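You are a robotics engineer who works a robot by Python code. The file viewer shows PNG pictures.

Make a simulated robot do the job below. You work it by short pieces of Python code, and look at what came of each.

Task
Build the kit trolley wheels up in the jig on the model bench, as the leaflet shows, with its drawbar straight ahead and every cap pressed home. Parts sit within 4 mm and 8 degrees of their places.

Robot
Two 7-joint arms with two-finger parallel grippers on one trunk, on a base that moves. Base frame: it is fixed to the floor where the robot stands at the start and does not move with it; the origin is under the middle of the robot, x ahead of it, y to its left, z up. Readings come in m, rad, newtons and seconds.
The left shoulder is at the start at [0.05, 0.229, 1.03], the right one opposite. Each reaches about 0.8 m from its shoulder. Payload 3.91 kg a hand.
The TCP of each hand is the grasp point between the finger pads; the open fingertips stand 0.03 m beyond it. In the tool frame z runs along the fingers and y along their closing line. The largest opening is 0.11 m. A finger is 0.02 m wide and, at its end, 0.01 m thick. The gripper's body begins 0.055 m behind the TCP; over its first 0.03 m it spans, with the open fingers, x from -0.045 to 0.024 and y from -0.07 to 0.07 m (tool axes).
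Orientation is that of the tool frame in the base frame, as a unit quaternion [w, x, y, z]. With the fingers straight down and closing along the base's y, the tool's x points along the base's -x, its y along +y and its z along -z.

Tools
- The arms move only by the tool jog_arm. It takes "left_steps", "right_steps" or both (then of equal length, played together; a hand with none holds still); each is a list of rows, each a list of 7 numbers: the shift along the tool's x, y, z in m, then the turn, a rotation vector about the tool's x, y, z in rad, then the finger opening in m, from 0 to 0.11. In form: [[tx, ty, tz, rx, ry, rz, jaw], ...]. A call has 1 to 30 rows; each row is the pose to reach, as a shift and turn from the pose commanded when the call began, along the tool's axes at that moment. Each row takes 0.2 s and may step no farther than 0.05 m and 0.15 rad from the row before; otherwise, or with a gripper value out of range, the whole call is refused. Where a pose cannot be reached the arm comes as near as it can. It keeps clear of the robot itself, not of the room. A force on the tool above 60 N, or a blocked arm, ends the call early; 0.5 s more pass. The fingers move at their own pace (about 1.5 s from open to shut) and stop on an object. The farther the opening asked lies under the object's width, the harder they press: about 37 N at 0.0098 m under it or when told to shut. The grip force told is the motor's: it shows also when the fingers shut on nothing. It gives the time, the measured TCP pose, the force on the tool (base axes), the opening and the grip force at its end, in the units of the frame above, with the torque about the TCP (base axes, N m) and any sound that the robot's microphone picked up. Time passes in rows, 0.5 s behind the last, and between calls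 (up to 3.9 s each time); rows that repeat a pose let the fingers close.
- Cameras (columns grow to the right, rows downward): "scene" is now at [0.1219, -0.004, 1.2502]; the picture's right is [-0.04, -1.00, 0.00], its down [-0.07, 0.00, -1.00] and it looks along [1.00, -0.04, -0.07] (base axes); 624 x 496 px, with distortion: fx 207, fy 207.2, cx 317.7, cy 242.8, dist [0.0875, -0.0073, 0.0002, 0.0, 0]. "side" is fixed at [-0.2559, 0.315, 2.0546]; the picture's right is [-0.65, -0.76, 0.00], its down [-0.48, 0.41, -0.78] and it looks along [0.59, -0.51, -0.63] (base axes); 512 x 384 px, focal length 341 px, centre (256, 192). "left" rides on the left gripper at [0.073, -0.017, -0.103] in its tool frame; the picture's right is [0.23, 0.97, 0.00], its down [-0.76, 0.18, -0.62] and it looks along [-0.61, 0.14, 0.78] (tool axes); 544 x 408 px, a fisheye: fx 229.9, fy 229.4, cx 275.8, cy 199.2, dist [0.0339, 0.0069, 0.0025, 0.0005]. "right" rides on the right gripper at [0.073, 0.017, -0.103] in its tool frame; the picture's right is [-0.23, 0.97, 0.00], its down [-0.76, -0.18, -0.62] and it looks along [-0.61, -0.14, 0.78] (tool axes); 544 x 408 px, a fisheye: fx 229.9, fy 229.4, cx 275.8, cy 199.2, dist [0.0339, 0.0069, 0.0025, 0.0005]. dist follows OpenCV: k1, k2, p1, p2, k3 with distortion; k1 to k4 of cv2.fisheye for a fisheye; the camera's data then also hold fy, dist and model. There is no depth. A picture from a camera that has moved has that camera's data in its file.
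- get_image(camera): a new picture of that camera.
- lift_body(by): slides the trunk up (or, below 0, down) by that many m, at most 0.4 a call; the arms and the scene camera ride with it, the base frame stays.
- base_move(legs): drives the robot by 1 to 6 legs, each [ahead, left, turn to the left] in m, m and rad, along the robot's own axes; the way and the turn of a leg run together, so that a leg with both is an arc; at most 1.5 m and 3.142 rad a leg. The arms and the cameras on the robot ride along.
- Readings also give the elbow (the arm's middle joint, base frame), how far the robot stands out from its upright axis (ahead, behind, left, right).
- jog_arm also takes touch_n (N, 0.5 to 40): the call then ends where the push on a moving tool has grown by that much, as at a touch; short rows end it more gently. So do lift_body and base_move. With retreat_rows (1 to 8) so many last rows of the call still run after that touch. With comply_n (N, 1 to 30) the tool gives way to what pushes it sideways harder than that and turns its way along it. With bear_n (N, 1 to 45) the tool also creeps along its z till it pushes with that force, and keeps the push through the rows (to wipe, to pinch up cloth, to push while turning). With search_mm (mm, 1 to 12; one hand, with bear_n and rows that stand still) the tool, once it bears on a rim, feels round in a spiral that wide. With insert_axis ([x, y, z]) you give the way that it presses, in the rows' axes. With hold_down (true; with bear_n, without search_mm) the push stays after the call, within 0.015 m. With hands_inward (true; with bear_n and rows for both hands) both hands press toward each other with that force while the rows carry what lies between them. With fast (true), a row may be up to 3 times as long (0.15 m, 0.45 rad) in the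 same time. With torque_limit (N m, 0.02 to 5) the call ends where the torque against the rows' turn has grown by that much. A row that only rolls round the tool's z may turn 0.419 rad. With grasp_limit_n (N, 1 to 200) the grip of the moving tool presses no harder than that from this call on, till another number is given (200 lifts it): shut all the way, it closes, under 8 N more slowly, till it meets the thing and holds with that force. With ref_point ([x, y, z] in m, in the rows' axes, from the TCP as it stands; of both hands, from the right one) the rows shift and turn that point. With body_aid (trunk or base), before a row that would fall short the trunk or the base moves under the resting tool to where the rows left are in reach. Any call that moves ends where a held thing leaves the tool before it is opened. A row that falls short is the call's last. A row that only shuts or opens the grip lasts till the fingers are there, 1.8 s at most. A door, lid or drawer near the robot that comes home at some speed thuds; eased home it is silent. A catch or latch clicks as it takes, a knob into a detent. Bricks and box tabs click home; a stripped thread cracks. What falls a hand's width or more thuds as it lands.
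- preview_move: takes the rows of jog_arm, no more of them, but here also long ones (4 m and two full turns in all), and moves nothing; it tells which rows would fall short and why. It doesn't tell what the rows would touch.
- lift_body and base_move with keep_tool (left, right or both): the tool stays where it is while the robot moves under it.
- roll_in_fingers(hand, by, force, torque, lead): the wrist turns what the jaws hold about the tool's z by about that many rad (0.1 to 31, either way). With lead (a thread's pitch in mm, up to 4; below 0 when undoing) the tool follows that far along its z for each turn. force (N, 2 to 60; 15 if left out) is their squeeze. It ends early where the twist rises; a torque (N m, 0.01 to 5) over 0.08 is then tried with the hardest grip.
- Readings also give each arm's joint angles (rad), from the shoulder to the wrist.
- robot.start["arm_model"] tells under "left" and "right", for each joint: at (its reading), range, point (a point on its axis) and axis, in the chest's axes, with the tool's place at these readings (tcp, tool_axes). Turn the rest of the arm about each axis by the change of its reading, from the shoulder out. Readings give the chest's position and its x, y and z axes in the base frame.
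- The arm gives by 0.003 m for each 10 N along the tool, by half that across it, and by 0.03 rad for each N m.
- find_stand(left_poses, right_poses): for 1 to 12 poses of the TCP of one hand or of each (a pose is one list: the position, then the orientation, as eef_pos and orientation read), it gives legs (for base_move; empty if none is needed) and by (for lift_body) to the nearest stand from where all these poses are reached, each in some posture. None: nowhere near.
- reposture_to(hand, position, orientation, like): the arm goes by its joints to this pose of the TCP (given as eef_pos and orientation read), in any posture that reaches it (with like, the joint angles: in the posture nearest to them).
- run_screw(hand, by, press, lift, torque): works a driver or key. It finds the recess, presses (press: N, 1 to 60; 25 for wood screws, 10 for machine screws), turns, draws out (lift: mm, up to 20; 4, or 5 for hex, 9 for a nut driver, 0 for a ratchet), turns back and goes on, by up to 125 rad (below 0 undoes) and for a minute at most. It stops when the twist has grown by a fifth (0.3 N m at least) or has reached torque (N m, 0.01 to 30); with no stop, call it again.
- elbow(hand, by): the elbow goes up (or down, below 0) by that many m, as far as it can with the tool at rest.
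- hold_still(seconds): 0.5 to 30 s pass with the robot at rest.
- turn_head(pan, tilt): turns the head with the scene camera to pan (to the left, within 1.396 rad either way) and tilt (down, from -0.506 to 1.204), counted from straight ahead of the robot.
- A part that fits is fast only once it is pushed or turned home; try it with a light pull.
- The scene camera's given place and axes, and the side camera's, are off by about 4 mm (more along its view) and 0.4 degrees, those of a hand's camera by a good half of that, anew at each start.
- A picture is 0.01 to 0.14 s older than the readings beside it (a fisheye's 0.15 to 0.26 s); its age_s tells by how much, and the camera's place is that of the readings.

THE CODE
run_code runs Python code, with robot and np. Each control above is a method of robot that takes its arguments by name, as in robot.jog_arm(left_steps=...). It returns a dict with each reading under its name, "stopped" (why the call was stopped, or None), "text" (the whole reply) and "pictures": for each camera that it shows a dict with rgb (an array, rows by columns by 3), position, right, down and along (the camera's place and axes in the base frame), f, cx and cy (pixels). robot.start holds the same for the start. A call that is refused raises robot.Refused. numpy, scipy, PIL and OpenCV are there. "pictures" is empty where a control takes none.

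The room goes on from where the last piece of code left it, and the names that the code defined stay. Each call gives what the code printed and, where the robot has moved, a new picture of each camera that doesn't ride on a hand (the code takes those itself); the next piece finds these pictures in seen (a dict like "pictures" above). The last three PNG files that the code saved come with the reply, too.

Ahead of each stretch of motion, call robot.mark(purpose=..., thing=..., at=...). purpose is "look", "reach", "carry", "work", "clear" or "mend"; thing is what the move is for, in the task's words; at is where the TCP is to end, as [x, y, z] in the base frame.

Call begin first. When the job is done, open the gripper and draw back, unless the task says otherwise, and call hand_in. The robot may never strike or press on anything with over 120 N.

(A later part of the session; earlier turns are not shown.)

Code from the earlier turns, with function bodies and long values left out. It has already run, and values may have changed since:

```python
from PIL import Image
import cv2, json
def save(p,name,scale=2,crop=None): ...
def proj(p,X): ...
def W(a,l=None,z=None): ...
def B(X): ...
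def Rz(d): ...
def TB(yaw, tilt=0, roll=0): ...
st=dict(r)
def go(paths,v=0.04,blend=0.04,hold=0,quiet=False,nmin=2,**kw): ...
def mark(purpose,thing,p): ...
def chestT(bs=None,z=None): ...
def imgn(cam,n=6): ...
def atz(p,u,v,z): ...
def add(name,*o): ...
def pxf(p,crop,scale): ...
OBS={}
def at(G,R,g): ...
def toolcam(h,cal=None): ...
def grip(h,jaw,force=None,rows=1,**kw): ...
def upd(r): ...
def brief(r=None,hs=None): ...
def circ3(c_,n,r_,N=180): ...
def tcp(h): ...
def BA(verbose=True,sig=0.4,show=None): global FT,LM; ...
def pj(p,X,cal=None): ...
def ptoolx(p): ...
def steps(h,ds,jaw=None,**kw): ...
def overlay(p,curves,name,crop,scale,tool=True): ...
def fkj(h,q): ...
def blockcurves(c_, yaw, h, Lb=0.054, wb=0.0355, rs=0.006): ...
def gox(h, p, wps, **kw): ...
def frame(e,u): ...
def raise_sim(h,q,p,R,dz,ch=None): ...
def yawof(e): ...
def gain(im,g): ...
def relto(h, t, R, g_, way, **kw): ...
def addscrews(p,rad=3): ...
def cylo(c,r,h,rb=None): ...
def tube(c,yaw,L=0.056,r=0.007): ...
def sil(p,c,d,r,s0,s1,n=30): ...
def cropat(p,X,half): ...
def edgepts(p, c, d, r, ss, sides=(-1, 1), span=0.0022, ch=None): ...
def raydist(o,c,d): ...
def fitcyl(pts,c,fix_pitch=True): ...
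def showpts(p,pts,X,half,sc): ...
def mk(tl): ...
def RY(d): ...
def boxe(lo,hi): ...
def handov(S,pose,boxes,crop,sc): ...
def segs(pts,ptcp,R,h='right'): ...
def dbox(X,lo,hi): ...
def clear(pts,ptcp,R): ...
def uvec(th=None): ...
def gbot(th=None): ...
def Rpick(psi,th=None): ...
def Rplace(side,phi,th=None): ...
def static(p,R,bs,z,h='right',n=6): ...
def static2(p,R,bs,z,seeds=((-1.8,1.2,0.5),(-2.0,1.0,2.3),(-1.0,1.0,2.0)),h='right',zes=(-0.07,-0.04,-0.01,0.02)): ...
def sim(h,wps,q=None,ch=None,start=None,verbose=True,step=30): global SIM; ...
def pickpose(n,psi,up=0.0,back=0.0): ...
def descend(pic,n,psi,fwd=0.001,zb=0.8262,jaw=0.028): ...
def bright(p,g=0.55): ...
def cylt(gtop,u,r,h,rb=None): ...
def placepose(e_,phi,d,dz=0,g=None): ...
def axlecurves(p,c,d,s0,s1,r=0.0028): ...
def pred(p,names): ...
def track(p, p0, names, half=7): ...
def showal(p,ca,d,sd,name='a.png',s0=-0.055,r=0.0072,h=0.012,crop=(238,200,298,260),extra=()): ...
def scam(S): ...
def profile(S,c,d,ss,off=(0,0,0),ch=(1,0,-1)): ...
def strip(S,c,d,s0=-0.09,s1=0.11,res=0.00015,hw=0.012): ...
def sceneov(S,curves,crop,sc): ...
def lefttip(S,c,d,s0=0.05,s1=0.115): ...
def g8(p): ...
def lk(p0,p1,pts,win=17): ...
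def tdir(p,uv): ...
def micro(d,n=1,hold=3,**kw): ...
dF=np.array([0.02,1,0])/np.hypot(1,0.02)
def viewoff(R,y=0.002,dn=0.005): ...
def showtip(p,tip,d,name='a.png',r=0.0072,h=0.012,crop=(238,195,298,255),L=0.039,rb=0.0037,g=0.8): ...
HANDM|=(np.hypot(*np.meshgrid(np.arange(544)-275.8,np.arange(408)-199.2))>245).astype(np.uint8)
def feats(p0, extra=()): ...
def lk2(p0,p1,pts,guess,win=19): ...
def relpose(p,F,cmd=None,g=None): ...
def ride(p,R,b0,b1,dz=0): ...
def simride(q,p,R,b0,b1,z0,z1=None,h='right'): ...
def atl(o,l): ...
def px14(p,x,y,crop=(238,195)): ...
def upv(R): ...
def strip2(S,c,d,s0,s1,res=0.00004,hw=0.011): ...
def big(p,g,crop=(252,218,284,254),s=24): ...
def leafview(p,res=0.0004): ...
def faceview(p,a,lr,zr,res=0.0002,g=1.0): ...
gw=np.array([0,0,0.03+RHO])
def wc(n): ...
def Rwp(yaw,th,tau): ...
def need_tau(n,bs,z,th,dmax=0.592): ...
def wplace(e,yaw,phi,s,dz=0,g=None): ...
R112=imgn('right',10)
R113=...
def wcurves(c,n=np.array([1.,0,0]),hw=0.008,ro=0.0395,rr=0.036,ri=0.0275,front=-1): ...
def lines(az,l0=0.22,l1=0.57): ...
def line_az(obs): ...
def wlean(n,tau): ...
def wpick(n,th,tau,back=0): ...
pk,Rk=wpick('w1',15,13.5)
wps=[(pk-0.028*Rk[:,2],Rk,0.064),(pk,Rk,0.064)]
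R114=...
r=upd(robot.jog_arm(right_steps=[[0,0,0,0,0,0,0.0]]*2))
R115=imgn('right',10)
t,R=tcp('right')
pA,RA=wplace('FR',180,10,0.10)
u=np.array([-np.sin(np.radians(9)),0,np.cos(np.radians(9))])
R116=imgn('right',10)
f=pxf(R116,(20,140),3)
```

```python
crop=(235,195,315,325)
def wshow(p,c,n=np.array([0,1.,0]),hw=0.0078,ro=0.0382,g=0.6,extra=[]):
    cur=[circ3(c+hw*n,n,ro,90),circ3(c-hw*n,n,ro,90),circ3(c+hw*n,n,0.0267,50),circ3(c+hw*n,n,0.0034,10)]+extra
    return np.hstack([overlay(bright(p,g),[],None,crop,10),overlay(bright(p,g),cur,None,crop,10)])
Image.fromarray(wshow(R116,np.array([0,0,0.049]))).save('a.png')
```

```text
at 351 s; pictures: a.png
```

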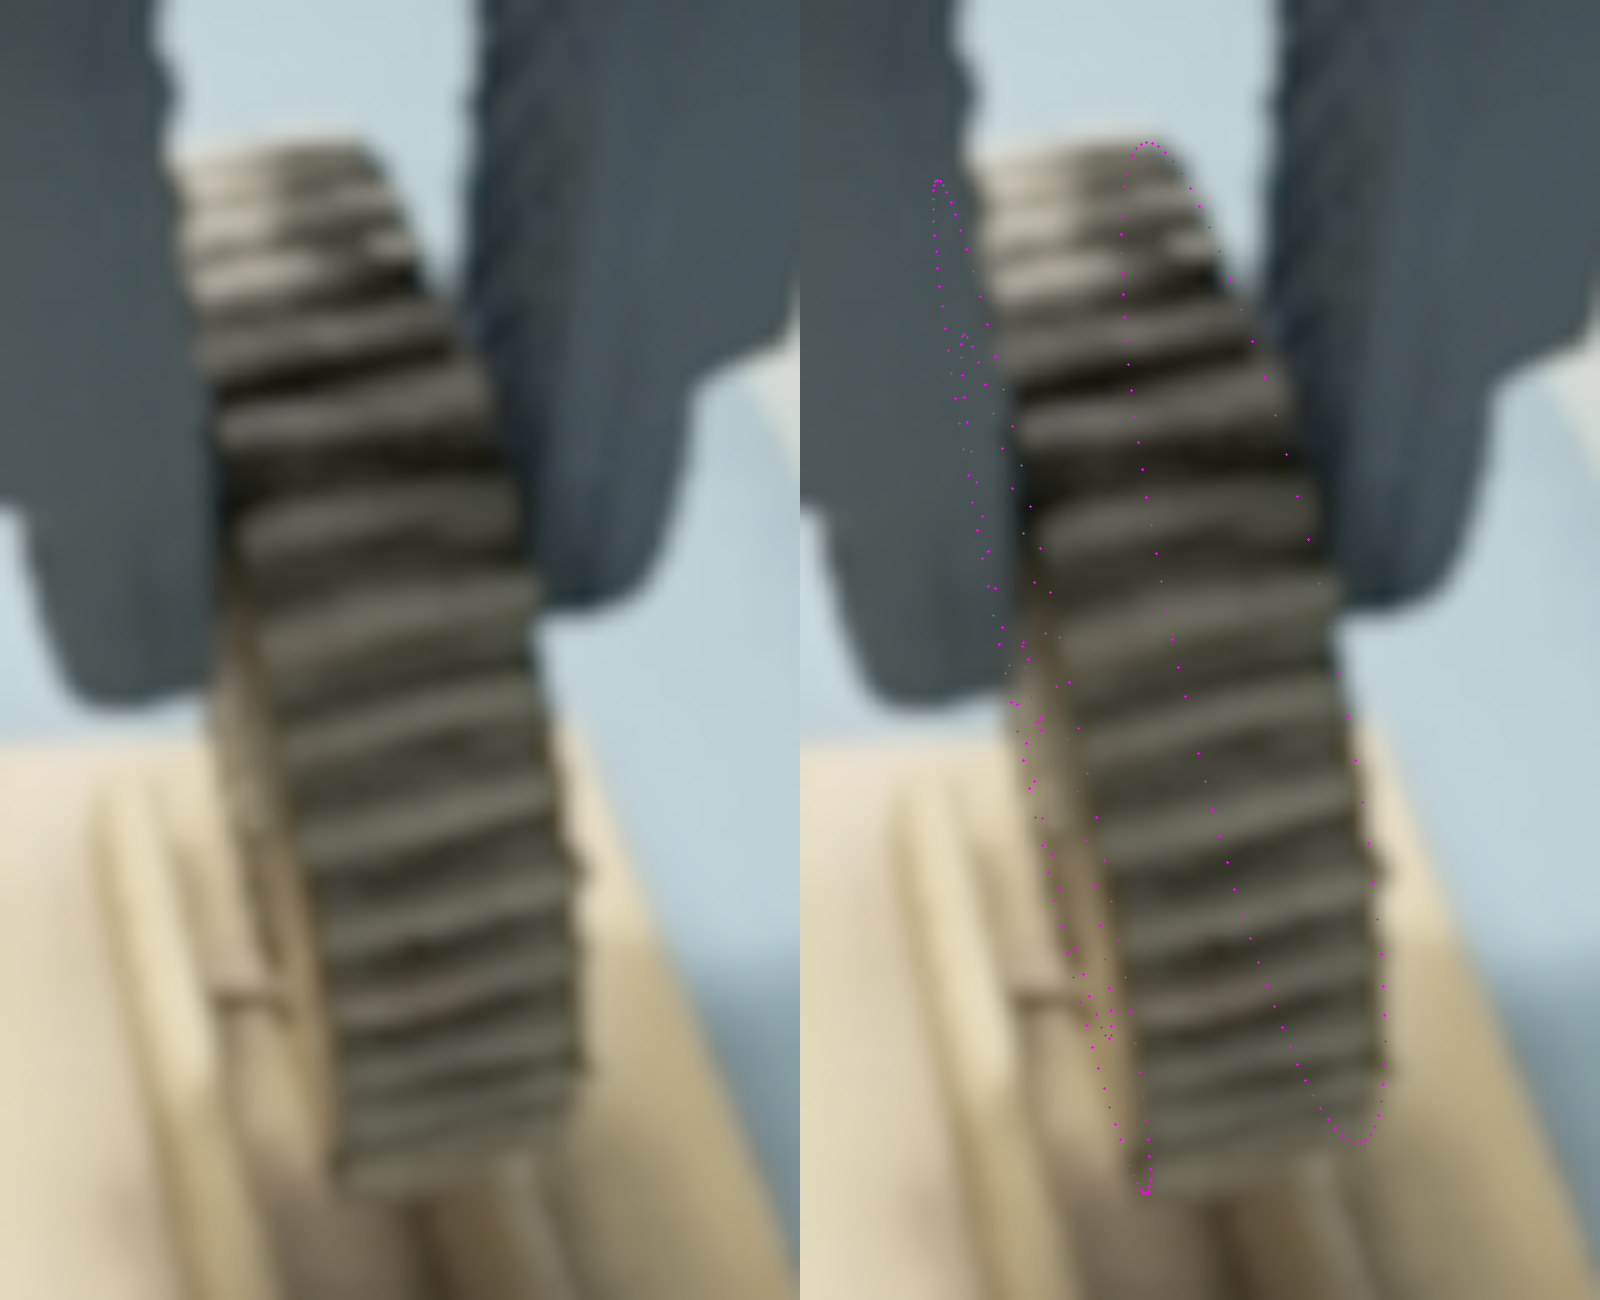

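```python
gw1=np.array([-0.0002,0,0.0492])
cF=np.array([0.1692,0.7575,0.8866])
RA=Rz(-1.1)@RY(10)@TB(180);pA=at(cF-0.0915*dF,RA,gw1)
t,R=tcp('right')
wps=[(t+[-0.02,0.01,0.045],R),(np.array([0.36,0.62,1.02]),RY(0)@TB(140,0)),(pA+[0.03,-0.005,0.05],RA),(pA,RA)]
q=sim('right',wps+[(pA+0.05*dF,RA)])
if SIM['ok']:
    go({'right':[(p,R_,0.0) for p,R_ in wps]},v=0.035,hold=3)
    R117=imgn('right',14);S117=imgn('scene',10);save(R117['sh'][::-1,::-1],'a.png',3,(20,140,524,408));f=pxf(R117,(20,140),3)
    pred(R117,['sFR','sFL','sBR','sBL','pFR','pFL','pBR','pBL','red1']);print(chestT()[0],st['right_joint angles'])
```

```text
right err 0.0000 {'leaf': 0.024, 'wall': 0.195, 'back': 0.104, 'bench': 0.158, 'obj': 0.089} margin 0.42 dq 0.11 q4 0.82 q6 1.02 q [ 1.49  1.24 -1.72  1.74 -1.46  1.33  1.71] elb [0.24 0.42 1.19]
t 355.5 
  right [0.1743 0.6653 0.9349] z [-0.175  0.003 -0.985] y [-0.015 -1.    -0.   ] w 0.018 g 15.0 F [ 0.5 -0.   0.1] elb [0.24 0.37 1.2 ]
sFR 728 307
sFL 1096 222
sBR 1035 1230
sBL 1519 868
pFR 758 313
pFL 1091 234
pBR 1064 1184
pBL 1495 859
red1 67 1025
[-0.3061  0.4402  1.207 ] [1.443, 1.4, -1.702, 1.892, -1.494, 1.307, 1.7]
at 355 s; pictures: scene, side, a.png
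```

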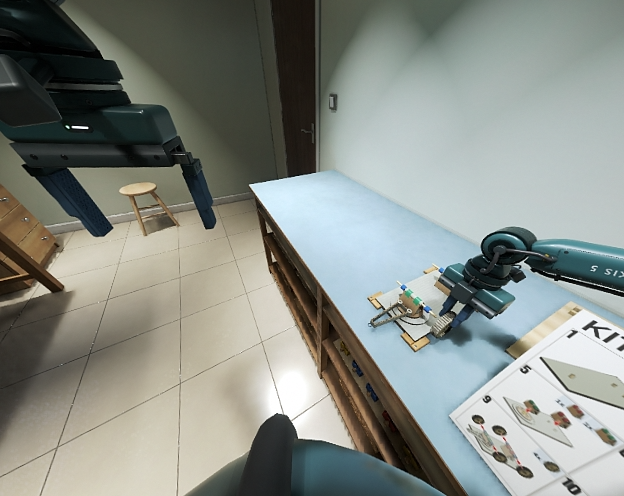

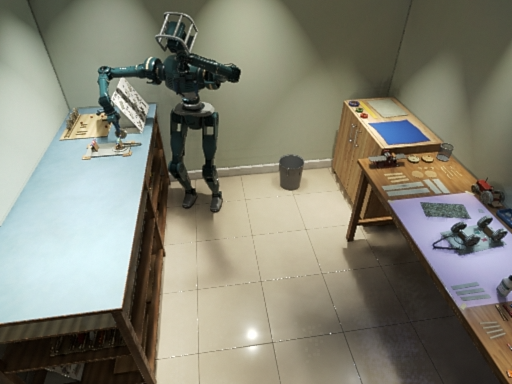

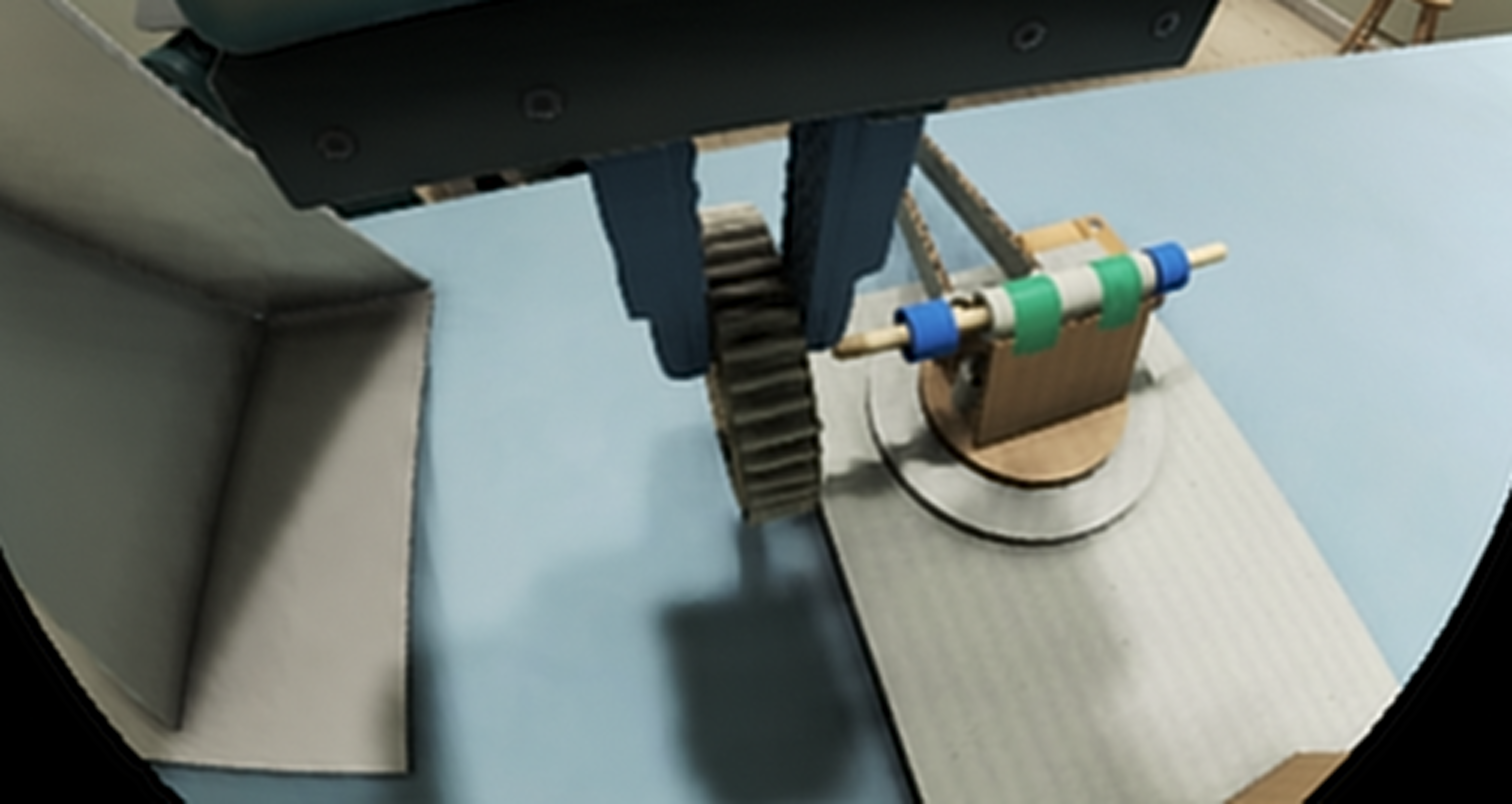

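```python
def gstrip(cam,im,c,d,s0,s1,hw,res,o=None,X2B=None):
    # picture rectified on the plane through the line (c,d) that faces the camera
    w=np.cross(d,c-o);w/=np.linalg.norm(w)
    ss=np.arange(s1,s0,-res);ts=np.arange(-hw,hw+res/2,res);X=c+ss[None,:,None]*d+ts[:,None,None]*w
    uv=proj(cam,(X2B or (lambda x:x))(X.reshape(-1,3))).reshape(len(ts),len(ss),2).astype(np.float32)
    return cv2.remap(im,uv[...,0],uv[...,1],cv2.INTER_CUBIC),ss,ts,w
def ticks(im,ss,ts):
    im=np.clip(im,0,255).astype(np.uint8).copy()
    for s in np.arange(np.ceil(ss[-1]/0.01)*0.01,ss[0],0.01):
        x=int(np.argmin(abs(ss-s)));cv2.line(im,(x,0),(x,8),(255,0,0),1);cv2.putText(im,'%d'%round(s*1000),(x-10,20),0,.4,(255,0,0))
    for s in np.arange(np.ceil(ts[0]/0.01)*0.01,ts[-1],0.01):
        y=int(np.argmin(abs(ts-s)));cv2.line(im,(0,y),(8,y),(255,0,0),1);cv2.putText(im,'%d'%round(s*1000),(10,y+4),0,.4,(255,0,0))
    return im
def sstrip(S,c,d,s0=-0.12,s1=0.08,hw=0.05,res=0.00015):
    return gstrip(scam(S),S['f32'].astype(np.float32),c,d,s0,s1,hw,res,B(scam(S)['position']),W)
EY=np.array([0,1.,0])
def hstrip(p,c,d=EY,s0=-0.16,s1=0.03,hw=0.046,res=0.00015):
    return gstrip(toolcam('right'),p['f32'].astype(np.float32),c,d,s0,s1,hw,res,toolcam('right')['position'])
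im,ss,ts,w=sstrip(S117,cF,dF);print(w);Image.fromarray(ticks(im,ss,ts)).save('a.png')
im,ss,ts,w=hstrip(R117,gw1,s0=-0.17);print(w);Image.fromarray(ticks(im,ss,ts)).save('b.png')
```

```text
[-0.7573  0.0151 -0.6529]
[ 0.9075 -0.      0.4201]
at 355 s; pictures: a.png, b.png
```

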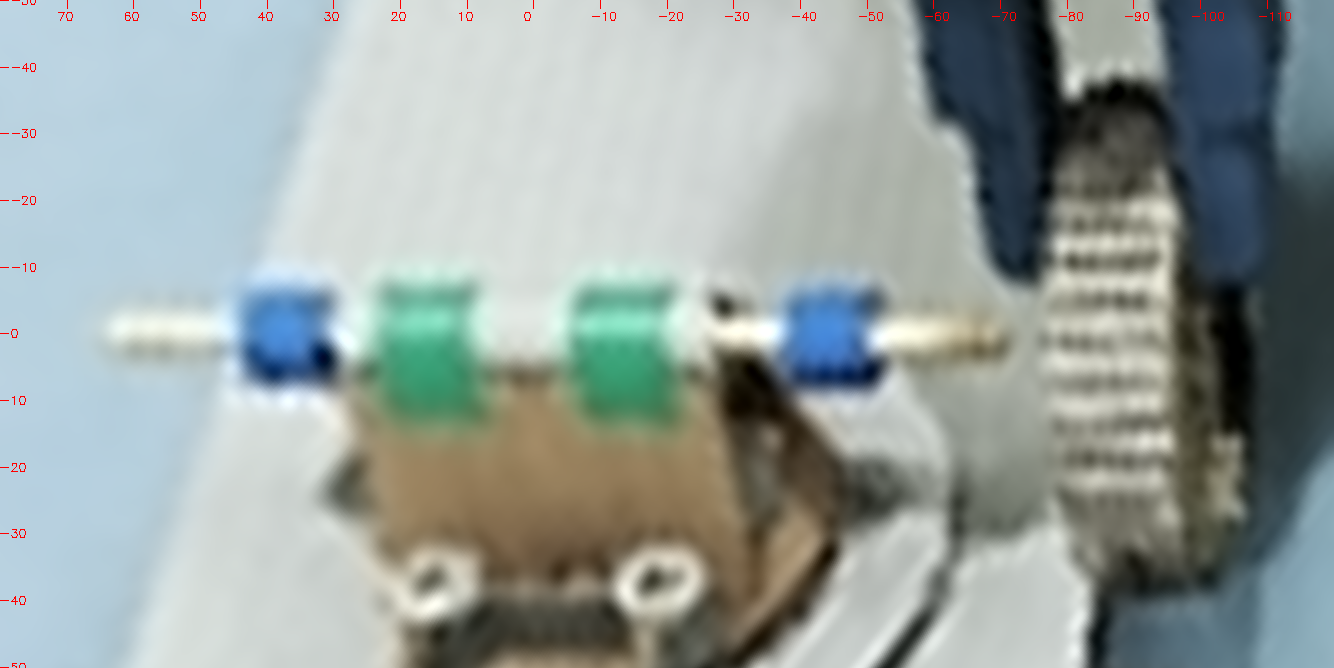

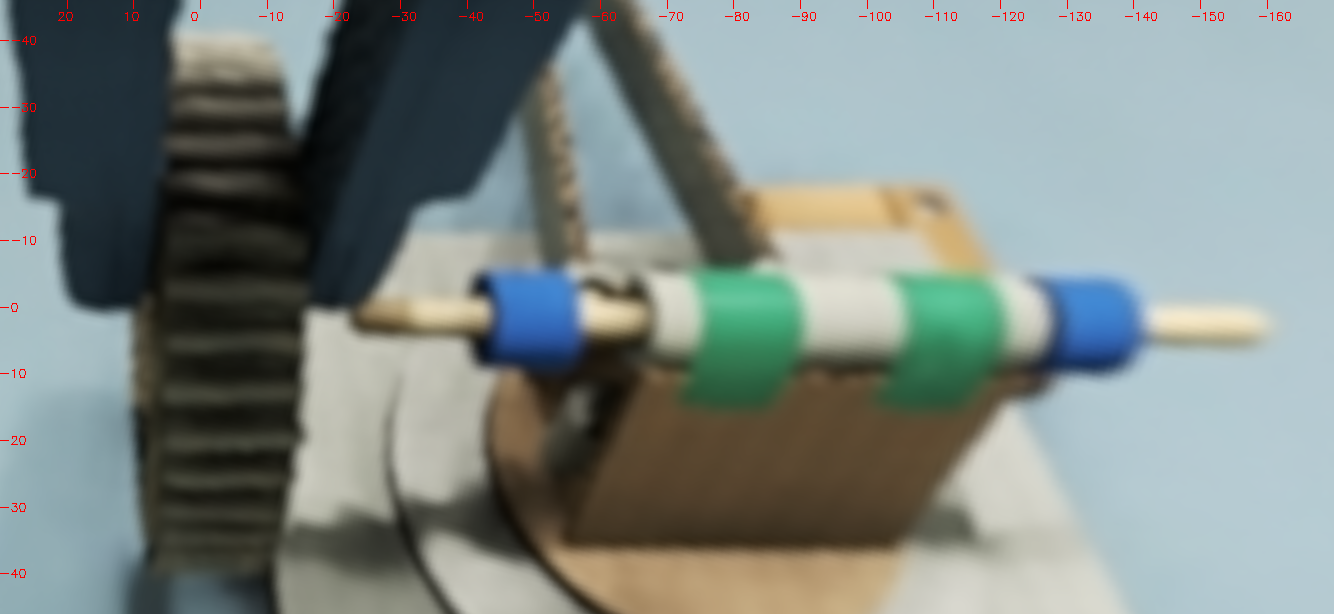

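```python
import matplotlib
matplotlib.use('Agg')
```

```text
Traceback (most recent call last):
  File "code233", line 1, in <module>
    import matplotlib
ModuleNotFoundError: No module named 'matplotlib'
at 355 s; pictures: none, as the robot has not moved
```

```python
def edge1(P,ts,t0,half=0.0022):
    # half-way crossing between the levels on either side of t0 (P: n x 3)
    for it in range(3):
        a=np.array([np.interp(t0-half,ts,P[:,k]) for k in range(3)]);b=np.array([np.interp(t0+half,ts,P[:,k]) for k in range(3)])
        m=(ts>t0-half)&(ts<t0+half);y=(P[m]-a)@(b-a)/((b-a)@(b-a))
        t0=t0+half-np.trapezoid(np.clip(y,-0.2,1.2),ts[m]) if hasattr(np,'trapezoid') else t0+half-np.trapz(np.clip(y,-0.2,1.2),ts[m])
    return t0,float(np.linalg.norm(b-a))
def wedges(p,c,d=EY,sr=(-0.006,0.001),g=0.0395):
    im,ss,ts,w=hstrip(p,c,d,sr[0],sr[1],0.048,0.0001);P=im.mean(1)
    o=toolcam('right')['position'];v=c-o;D=np.linalg.norm(v-(v@d)*d)
    (e0,c0),(e1,c1)=edge1(P,ts,-g),edge1(P,ts,g)
    a0,a1=np.arctan(e0/D),np.arctan(e1/D)
    print('edges %.2f %.2f (contrast %d %d) mid %.2f  R if at this range %.2f  D %.1f'%(e0*1e3,e1*1e3,c0,c1,np.tan((a0+a1)/2)*D*1e3,np.sin((a1-a0)/2)*D*1e3,D*1e3))
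    return P,ts
Ps=[]
for p in(R115,R116,R117): Ps.append(wedges(p,gw1))
for p,n in((R113,'w1'),(R114,'w1'),(R112,'w1'),(R112,'w2')):
    t,R=ptoolx(p);c=R.T@(np.array([0.568,*LM[n][1:]])-t);d=R.T@np.array([-1.,0,0]);print(n,c);Ps.append(wedges(p,c,d,(-0.005,0.005)))
img_=np.full((700,1500,3),255,np.uint8)
for k,(P,ts) in enumerate(Ps[:5]):
    pts=np.c_[750+ts*15000,690-P.mean(1)*3].astype(np.int32);cv2.polylines(img_,[pts],False,[(255,0,0),(0,160,0),(0,0,255),(200,0,200),(0,170,170)][k],1)
for x in range(-45,46,5): cv2.putText(img_,str(x),(740+x*15,15),0,.4,(0,0,0));cv2.line(img_,(750+x*15,20),(750+x*15,700),(220,220,220),1)
Image.fromarray(img_).save('a.png')
```

```text
edges -39.40 42.48 (contrast 149 8) mid 1.46  R if at this range 39.83  D 172.3
edges -39.69 38.11 (contrast 151 25) mid -0.75  R if at this range 37.94  D 172.3
edges -37.95 39.01 (contrast 115 40) mid 0.50  R if at this range 37.55  D 172.3
w1 [-0.0001  0.001   0.0827]
edges -37.64 36.85 (contrast 76 37) mid -0.38  R if at this range 36.58  D 194.3
w1 [ 0.0004 -0.0086  0.0515]
edges -38.78 40.93 (contrast 222 16) mid 1.02  R if at this range 38.76  D 166.6
w1 [ 0.0203 -0.0841  0.1634]
edges -38.04 39.94 (contrast 94 26) mid 0.93  R if at this range 38.50  D 244.4
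w2 [ 0.1047 -0.0843  0.1412]
edges -38.38 39.26 (contrast 95 113) mid 0.43  R if at this range 38.21  D 215.8
at 355 s; pictures: a.png
```

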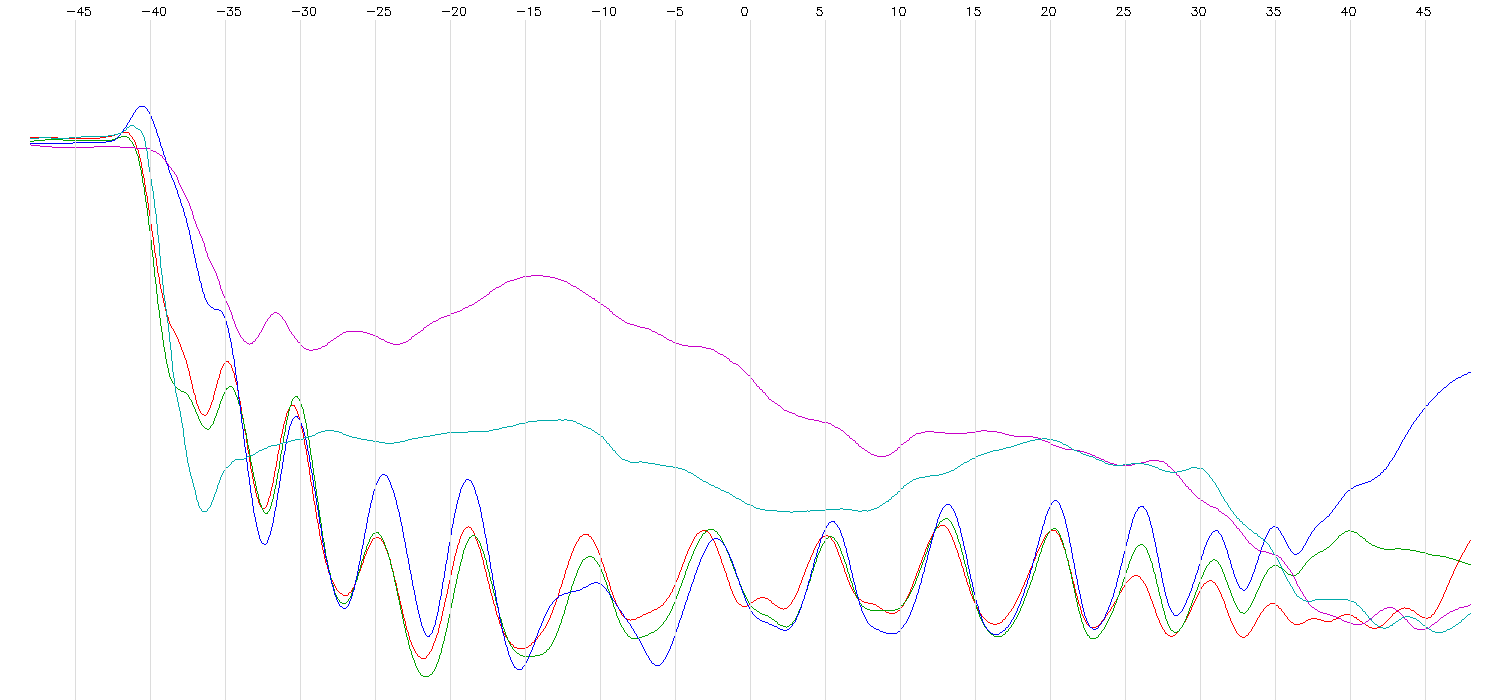

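```python
def chroma(P,ts,tin):
    Pl=(np.maximum(P,0)/255)**2.2
    m=(ts>min(tin))&(ts<max(tin));cw=Pl[m].mean(0)
    return Pl[:,2]-Pl[:,0]*cw[2]/cw[0],cw
img_=np.full((700,1500,3),255,np.uint8)
for k,(P,ts) in enumerate(Ps[:3]):
    for sgn,x0 in((-1,375),(1,1125)):
        y,cw=chroma(P,ts,(sgn*0.03,sgn*0.037));m=abs(ts-sgn*0.04)<0.0075;y=y[m]/np.interp(sgn*0.043,ts,y)
        pts=np.c_[x0+(ts[m]-sgn*0.04)*50000,600-y*400].astype(np.int32);cv2.polylines(img_,[pts],False,[(255,0,0),(0,160,0),(0,0,255)][k],1)
for sgn,x0 in((-1,375),(1,1125)):
    for x in range(-7,8): cv2.putText(img_,str(sgn*40+x),(x0-10+x*50,15),0,.4,(0,0,0));cv2.line(img_,(x0+x*50,20),(x0+x*50,700),(220,220,220),1)
for y in(600,400,200): cv2.line(img_,(0,y),(1500,y),(200,200,200),1)
Image.fromarray(img_).save('a.png')
im,ss,ts,w=hstrip(R117,gw1,s0=-0.045,s1=0.02,res=0.00008);Image.fromarray(ticks(255*(np.maximum(im,0)/255)**0.6,ss,ts)).save('b.png')
```

```text
at 355 s; pictures: a.png, b.png
```

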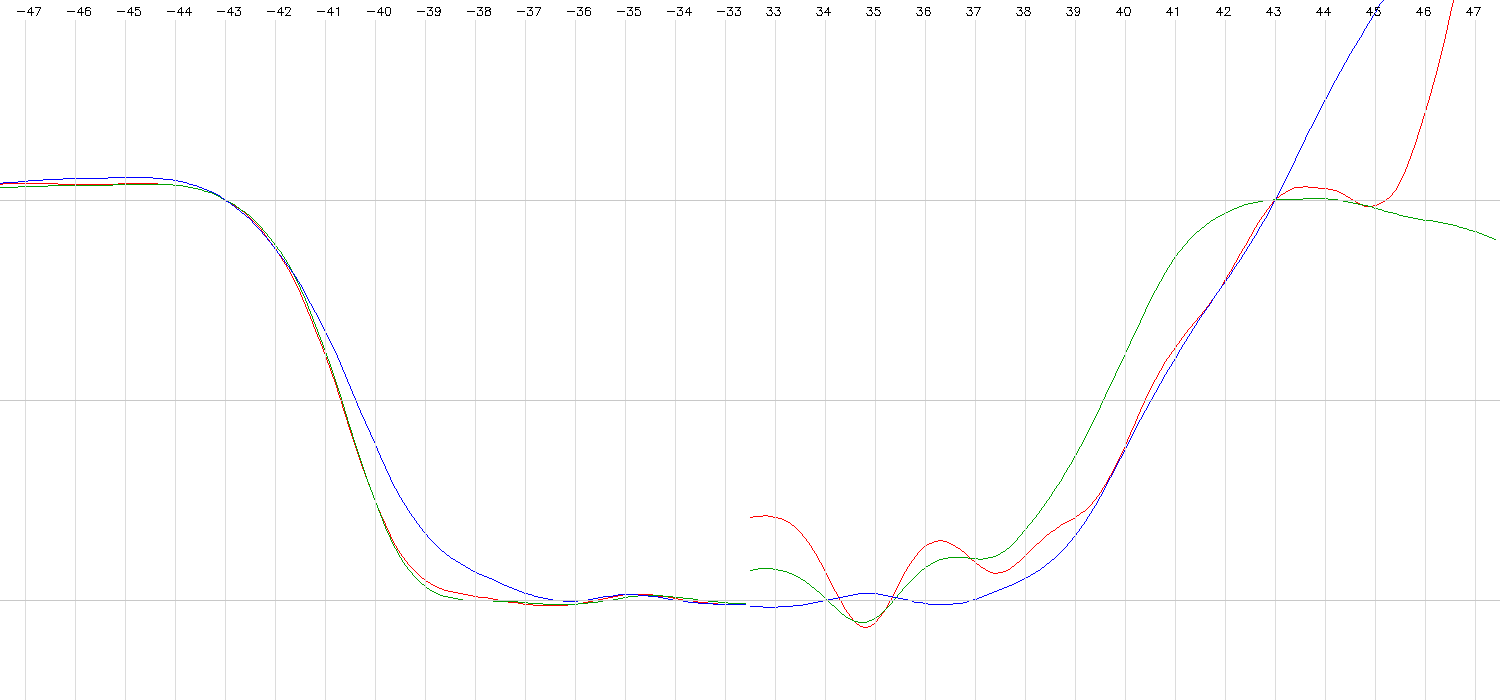

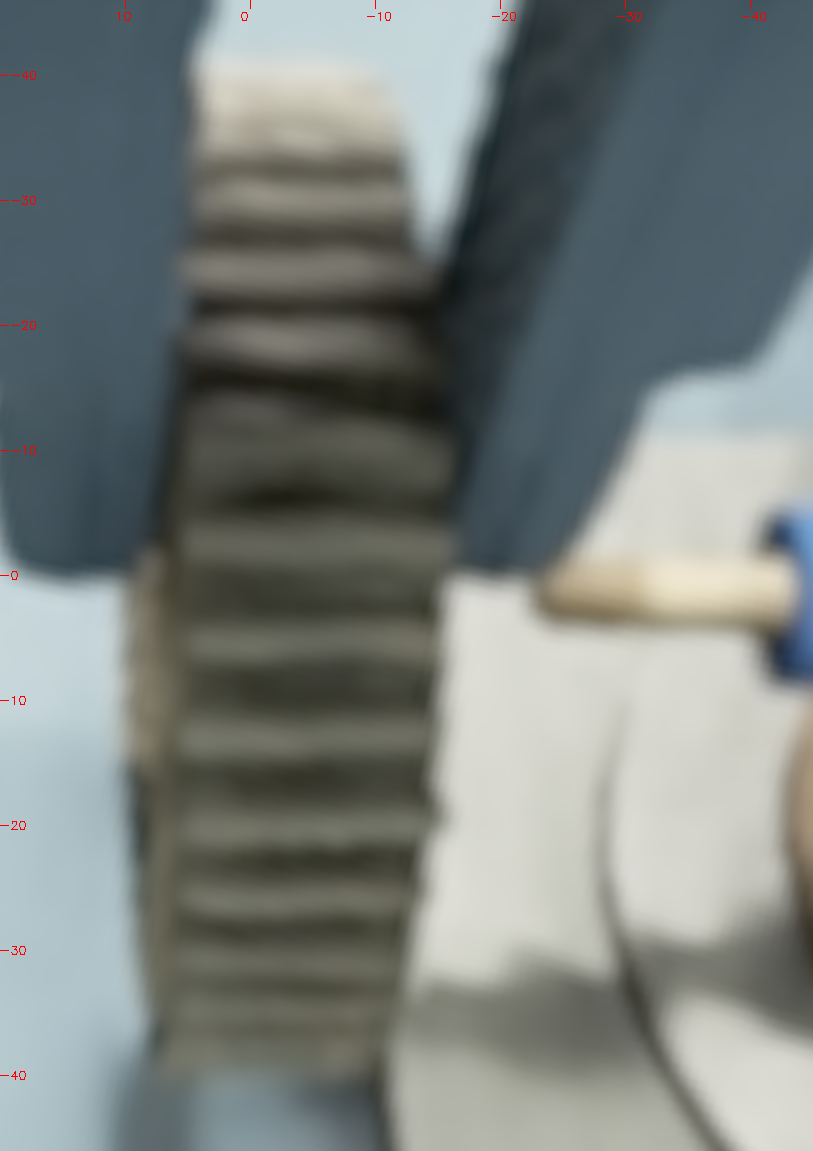

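```python
f=pxf(R117,(20,140),3)
cand={'stF':atz(*f(432,286),0.823),'stB':atz(*f(409,773),0.823)};print(cand)
pics=[(k,globals()['R%d'%k]) for k in range(4,118) if isinstance(globals().get('R%d'%k),dict) and 'ex' in globals()['R%d'%k]]
def tiles(X,pics,half=14,sc=5,maxd=0.42,cols=10):
    T_=[];idx=[]
    for k,p in pics:
        u,v=pj(p,X)[0];d=np.linalg.norm(B(p['position'])-X)
        if not(15<u<529 and 15<v<393) or d>maxd or HANDM[int(v),int(u)] or np.hypot(u-276,v-199)>262: continue
        if (W(X)-p['position'])@p['along']<0: continue
        xs=((np.arange(2*half*sc+1)/sc)-half).astype(np.float32);Xg,Yg=np.meshgrid(np.float32(u)-xs,np.float32(v)-xs)
        im=cv2.remap(bright(p,0.7)['sh'],Xg,Yg,cv2.INTER_CUBIC).copy();c=half*sc
        for dx,dy in((1,0),(-1,0),(0,1),(0,-1)): cv2.line(im,(c+dx*45,c+dy*45),(c+dx*70,c+dy*70),(255,0,0),1)
        cv2.putText(im,'%d'%k,(2,12),0,.45,(255,0,255));T_.append(im);idx.append((k,u,v))
    while len(T_)%cols: T_.append(np.zeros_like(T_[0]))
    return np.vstack([np.hstack(T_[i:i+cols]) for i in range(0,len(T_),cols)]),idx
imF,iF=tiles(cand['stF'],pics+[(117,R117)]);imB,iB=tiles(cand['stB'],pics+[(117,R117)])
Image.fromarray(imF).save('a.png');Image.fromarray(imB).save('b.png')
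```

```text
{'stF': array([0.0525, 0.553 , 0.823 ]), 'stB': array([0.2419, 0.5496, 0.823 ])}
at 355 s; pictures: a.png, b.png
```

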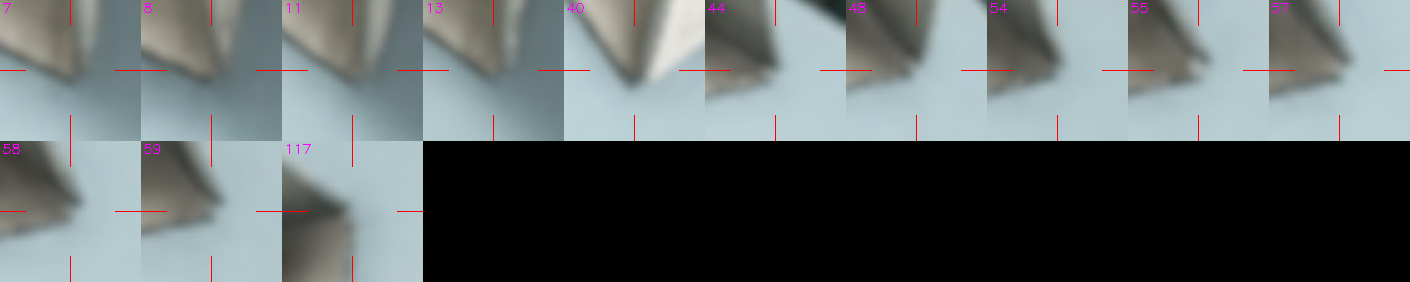

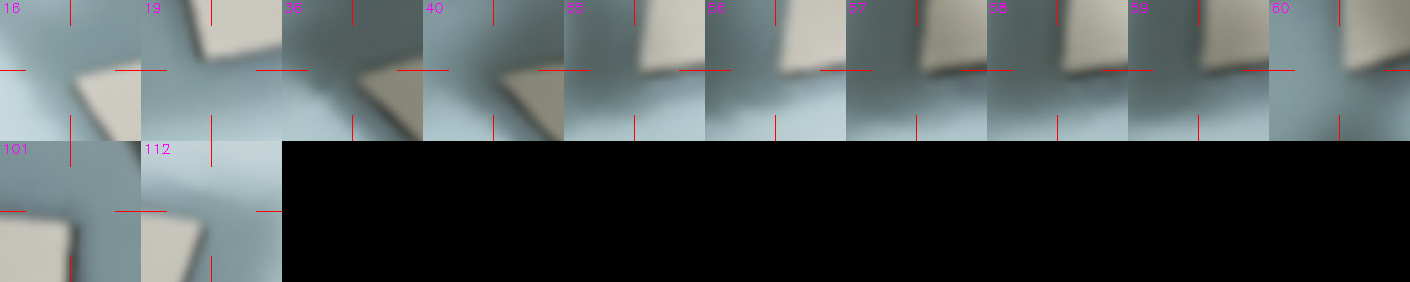

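```python
def addtiles(name,idx,picks):
    d={k:(u,v) for k,u,v in idx}
    for k,(x,y) in picks.items(): add(name,(globals()['R%d'%k],d[k][0]-(x-70)/5,d[k][1]-(y-70)/5))
addtiles('stB',iB,{16:(74,78),19:(64,61),33:(74,79),40:(76,77),55:(75,72),56:(74,73),57:(74,73),58:(75,74),59:(73,70),60:(74,71),101:(73,80),112:(64,80)})
addtiles('stF',iF,{44:(70,79),54:(69,77),55:(71,78),57:(71,78),58:(72,77),59:(72,77),117:(70,76)})
LM.update(cand)
def zoomat(p,pts,half=12,sc=16,g=0.8):
    T_=[];fs=[]
    for x,y in pts:
        cx,cy=int(20+x/3),int(140+y/3);cr=(cx-half,min(cy-half,408-2*half),cx+half,min(cy+half,408))
        T_.append(overlay(bright(p,g),[],None,cr,sc));fs.append(pxf(p,cr,sc))
    n=2*half*sc
    return np.hstack(T_),(lambda x,y:fs[int(x//n)](x%n,y))
im,fz=zoomat(R117,[(409,773),(1094,222),(432,286)]);Image.fromarray(im).save('a.png')
```

```text
Traceback (most recent call last):
  File "code237", line 4, in <module>
    addtiles('stB',iB,{16:(74,78),19:(64,61),33:(74,79),40:(76,77),55:(75,72),56:(74,73),57:(74,73),58:(75,74),59:(73,70),60:(74,71),101:(73,80),112:(64,80)})
    ~~~~~~~~^^^^^^^^^^^^^^^^^^^^^^^^^^^^^^^^^^^^^^^^^^^^^^^^^^^^^^^^^^^^^^^^^^^^^^^^^^^^^^^^^^^^^^^^^^^^^^^^^^^^^^^^^^^^^^^^^^^^^^^^^^^^^^^^^^^^^^^^^^^^^^^^^^
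  File "code237", line 3, in addtiles
    for k,(x,y) in picks.items(): add(name,(globals()['R%d'%k],d[k][0]-(x-70)/5,d[k][1]-(y-70)/5))
                                                               ~^^^
KeyError: 33
at 355 s; pictures: none, as the robot has not moved
```

```python
print([k for k,_,_ in iB],[k for k,_,_ in iF])
OBS.pop('stB',None);OBS.pop('stF',None)
def addtiles(name,idx,picks):
    for (k,u,v),xy in zip(idx,picks):
        if xy: add(name,(globals()['R%d'%k],u-(xy[0]-70)/5,v-(xy[1]-70)/5))
addtiles('stB',iB,[(74,78),(64,61),(74,79),(76,77),(75,72),(74,73),(74,73),(75,74),(73,70),(74,71),(73,80),(64,80)])
addtiles('stF',iF,[None]*5+[(70,79),None,(69,77),(71,78),(71,78),(72,77),(72,77),(70,76)])
LM.update(cand)
def zoomat(p,pts,half=12,sc=16,g=0.8):
    T_=[];fs=[]
    for x,y in pts:
        cx,cy=int(20+x/3),int(140+y/3);y0=min(cy-half,408-2*half);cr=(cx-half,y0,cx+half,y0+2*half)
        T_.append(overlay(bright(p,g),[],None,cr,sc));fs.append(pxf(p,cr,sc))
    n=2*half*sc
    return np.hstack(T_),(lambda x,y:fs[int(x//n)](x%n,y))
im,fz=zoomat(R117,[(409,773),(1094,222),(432,286)]);Image.fromarray(im).save('a.png')
```

```text
[16, 19, 36, 40, 55, 56, 57, 58, 59, 60, 101, 112] [7, 8, 11, 13, 40, 44, 48, 54, 55, 57, 58, 59, 117]
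at 355 s; pictures: a.png
```

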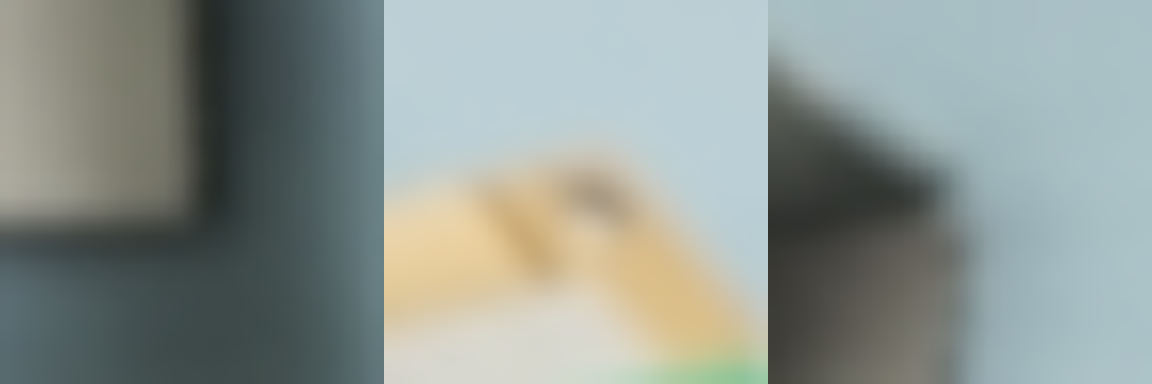

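```python
add('stB',fz(194,226));add('sFL',fz(592,204))
BA(show=['stB','stF','sFL']);t,R=ptoolx(R117);print(R117['ex'],'tcp',t,'wheel',t+R@gw1)
def colcentre(im,ss,ts,s0,s1,tr,fn):
    m=(ss<=max(s0,s1))&(ss>=min(s0,s1));P=im[:,m].mean(1);y=fn(P);k=(ts>tr[0])&(ts<tr[1]);tt=ts[k];y=y[k]
    y=y-np.interp(tt,[tt[0],tt[-1]],[y[0],y[-1]]);h=y.max()/2;i=np.where(y>h)[0]
    a=np.interp(h,y[i[0]-1:i[0]+1],tt[i[0]-1:i[0]+1]);b=np.interp(h,y[i[-1]:i[-1]+2][::-1],tt[i[-1]:i[-1]+2][::-1])
    return round((a+b)*500,2),round((b-a)*1000,2)
yel=lambda P:(P[:,0]-P[:,2])/P.sum(1)
blu=lambda P:(P[:,2]-P[:,0])/P.sum(1)
im,ss,ts,w=hstrip(R117,gw1,s0=-0.17,res=0.0001)
print('hand axle',[(s,colcentre(im,ss,ts,s*1e-3-0.002,s*1e-3+0.002,(-0.005,0.008),yel)) for s in(-33,-37,-146,-152)])
print('hand spacers',[(s,colcentre(im,ss,ts,s*1e-3-0.002,s*1e-3+0.002,(-0.0085,0.0125),blu)) for s in(-50,-134)])
im,ss,ts,w=sstrip(S117,cF,dF,res=0.0001)
print('scene axle',[(s,colcentre(im,ss,ts,s*1e-3-0.004,s*1e-3+0.004,(-0.007,0.008),yel)) for s in(-61,55)])
print('scene spacers',[(s,colcentre(im,ss,ts,s*1e-3-0.003,s*1e-3+0.003,(-0.011,0.012),blu)) for s in(-45,37)])
def plot(series,xr,name,yr=(0,255)):
    I=np.full((600,1500,3),255,np.uint8);fx=lambda x:(x-xr[0])/(xr[1]-xr[0])*1480+10
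    for x in np.arange(np.ceil(xr[0]/2)*2,xr[1],2): cv2.line(I,(int(fx(x)),15),(int(fx(x)),600),(225,225,225),1);cv2.putText(I,'%d'%x,(int(fx(x))-9,12),0,.33,(0,0,0))
    for k,(x,y) in enumerate(series): cv2.polylines(I,[np.c_[fx(x),590-(y-yr[0])/(yr[1]-yr[0])*570].astype(np.int32)],False,[(255,0,0),(0,160,0),(0,0,255),(200,0,200),(0,170,170),(0,0,0)][k%6],1)
    Image.fromarray(I).save(name)
P=im[:,(ss<-0.085)&(ss>-0.093)].mean(1);plot([(ts*1e3,P[:,k]) for k in range(3)],(-50,50),'a.png')
```

```text
right [ 0.6  3.2 -2.8 -2.6  0.2 -2.6] +- [0.2 0.2 0.2 0.9 0.7 0.7]
sFL      [0.0988 0.8413 0.8275] [0.3 0.3 0.4] [0.3, 0.6, 0.2, 0.2, 0.2, 0.1, 0.2, 0.2]
stB      [0.2413 0.548  0.8209] [0.2 0.3 0.4] [0.1, 0.3, 0.4, 0.4, 0.4, 0.1, 0.6, 0.2]
stF      [0.0509 0.5522 0.8198] [0.9 1.  1. ] [0.3, 0.2, 0.2, 0.1, 0.2, 0.2, 0.2]
[ 0.0002  0.0004 -0.0001 -0.0006 -0.0018  0.0005] tcp [0.1745 0.6652 0.9345] wheel [0.1657 0.6654 0.8861]
hand axle [(-33, (np.float64(1.9), np.float64(4.62))), (-37, (np.float64(2.11), np.float64(4.33))), (-146, (np.float64(2.7), np.float64(5.69))), (-152, (np.float64(2.86), np.float64(5.72)))]
hand spacers [(-50, (np.float64(2.32), np.float64(14.11))), (-134, (np.float64(2.86), np.float64(12.76)))]
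scene axle [(-61, (np.float64(1.09), np.float64(7.88))), (55, (np.float64(0.16), np.float64(8.08)))]
scene spacers [(-45, (np.float64(1.44), np.float64(11.86))), (37, (np.float64(0.77), np.float64(12.04)))]
at 355 s; pictures: a.png
```

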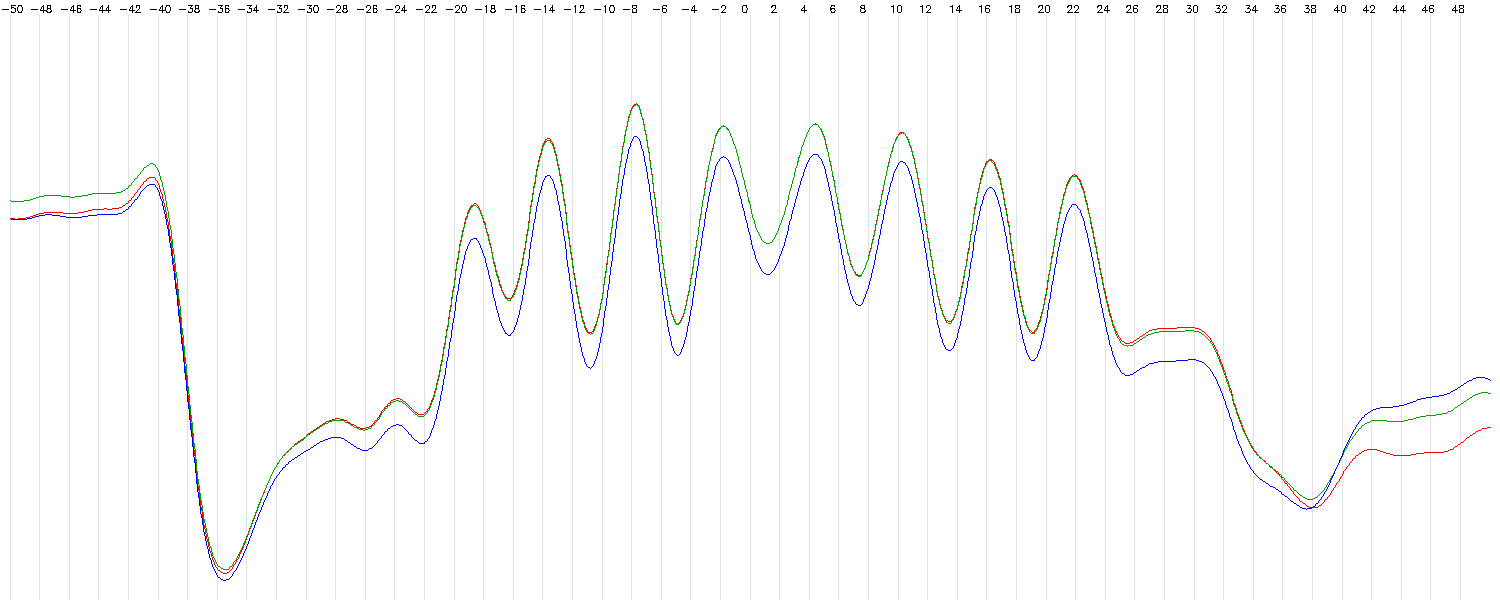

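```python
def prof_(im,ss,s0,s1): return im[:,(ss<=max(s0,s1))&(ss>=min(s0,s1))].mean(1)
def halfx(y,ts,t0,half=0.003):
    for it in range(4):
        a,b=np.interp([t0-half,t0+half],ts,y);m=(ts>=t0-half)&(ts<=t0+half);z=(y[m]-a)/(b-a);i=np.argmax(z>0.5);t0=np.interp(0.5,z[i-1:i+1],ts[m][i-1:i+1])
    return t0
im,ss,ts,w=sstrip(S117,cF,dF,res=0.0001)
for nm,(s0,s1),g in(('FRsp',(-0.048,-0.042),0.0075),('FLsp',(0.035,0.041),0.0075),('wheel',(-0.093,-0.086),0.039)):
    P=prof_(im,ss,s0,s1);lum=P@[0.3,0.59,0.11]
    for nm2,y in(('R',P[:,0]),('lum',lum),('linlum',(np.maximum(lum,0)/255)**2.2)):
        a,b=halfx(y,ts,0.0008-g),halfx(y,ts,0.0008+g);print(nm,nm2,'%.2f %.2f mid %.2f half %.2f'%(a*1e3,b*1e3,(a+b)*500,(b-a)*500))
P1=prof_(im,ss,-0.048,-0.042);P2=prof_(im,ss,-0.064,-0.057);P3=prof_(im,ss,0.050,0.060)
plot([(ts*1e3,P1[:,0]),(ts*1e3,P1[:,2]),(ts*1e3,P2[:,0]),(ts*1e3,P2[:,2]),(ts*1e3,P3[:,0]),(ts*1e3,P3[:,2])],(-16,16),'a.png')
im,ss,ts,w=hstrip(R117,gw1,s0=-0.17,res=0.0001)
for nm,(s0,s1),c0,g in(('FRsp',(-0.053,-0.047),0.002,0.0073),('FLsp',(-0.137,-0.132),0.0027,0.0073)):
    P=prof_(im,ss,s0,s1);y=P[:,0];a,b=halfx(y,ts,c0-g,0.002),halfx(y,ts,c0+g,0.002);print('hand',nm,'%.2f %.2f mid %.2f half %.2f'%(a*1e3,b*1e3,(a+b)*500,(b-a)*500))
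P2=prof_(im,ss,-0.039,-0.033);P3=prof_(im,ss,-0.153,-0.145);P1=prof_(im,ss,-0.030,-0.026)
plot([(ts*1e3,P1[:,0]),(ts*1e3,P1[:,2]),(ts*1e3,P2[:,0]),(ts*1e3,P2[:,2]),(ts*1e3,P3[:,0]),(ts*1e3,P3[:,2])],(-8,12),'b.png')
```

```text
FRsp R -6.54 8.48 mid 0.97 half 7.51
FRsp lum -6.57 8.52 mid 0.98 half 7.55
FRsp linlum -6.73 8.87 mid 1.07 half 7.80
FLsp R -6.72 7.79 mid 0.54 half 7.25
FLsp lum -6.74 7.83 mid 0.55 half 7.28
FLsp linlum -7.03 8.21 mid 0.59 half 7.62
wheel R -38.16 39.94 mid 0.89 half 39.05
wheel lum -38.16 39.94 mid 0.89 half 39.05
wheel linlum -38.69 40.18 mid 0.74 half 39.44
hand FRsp -4.96 9.54 mid 2.29 half 7.25
hand FLsp -4.16 10.05 mid 2.94 half 7.10
at 355 s; pictures: a.png, b.png
```

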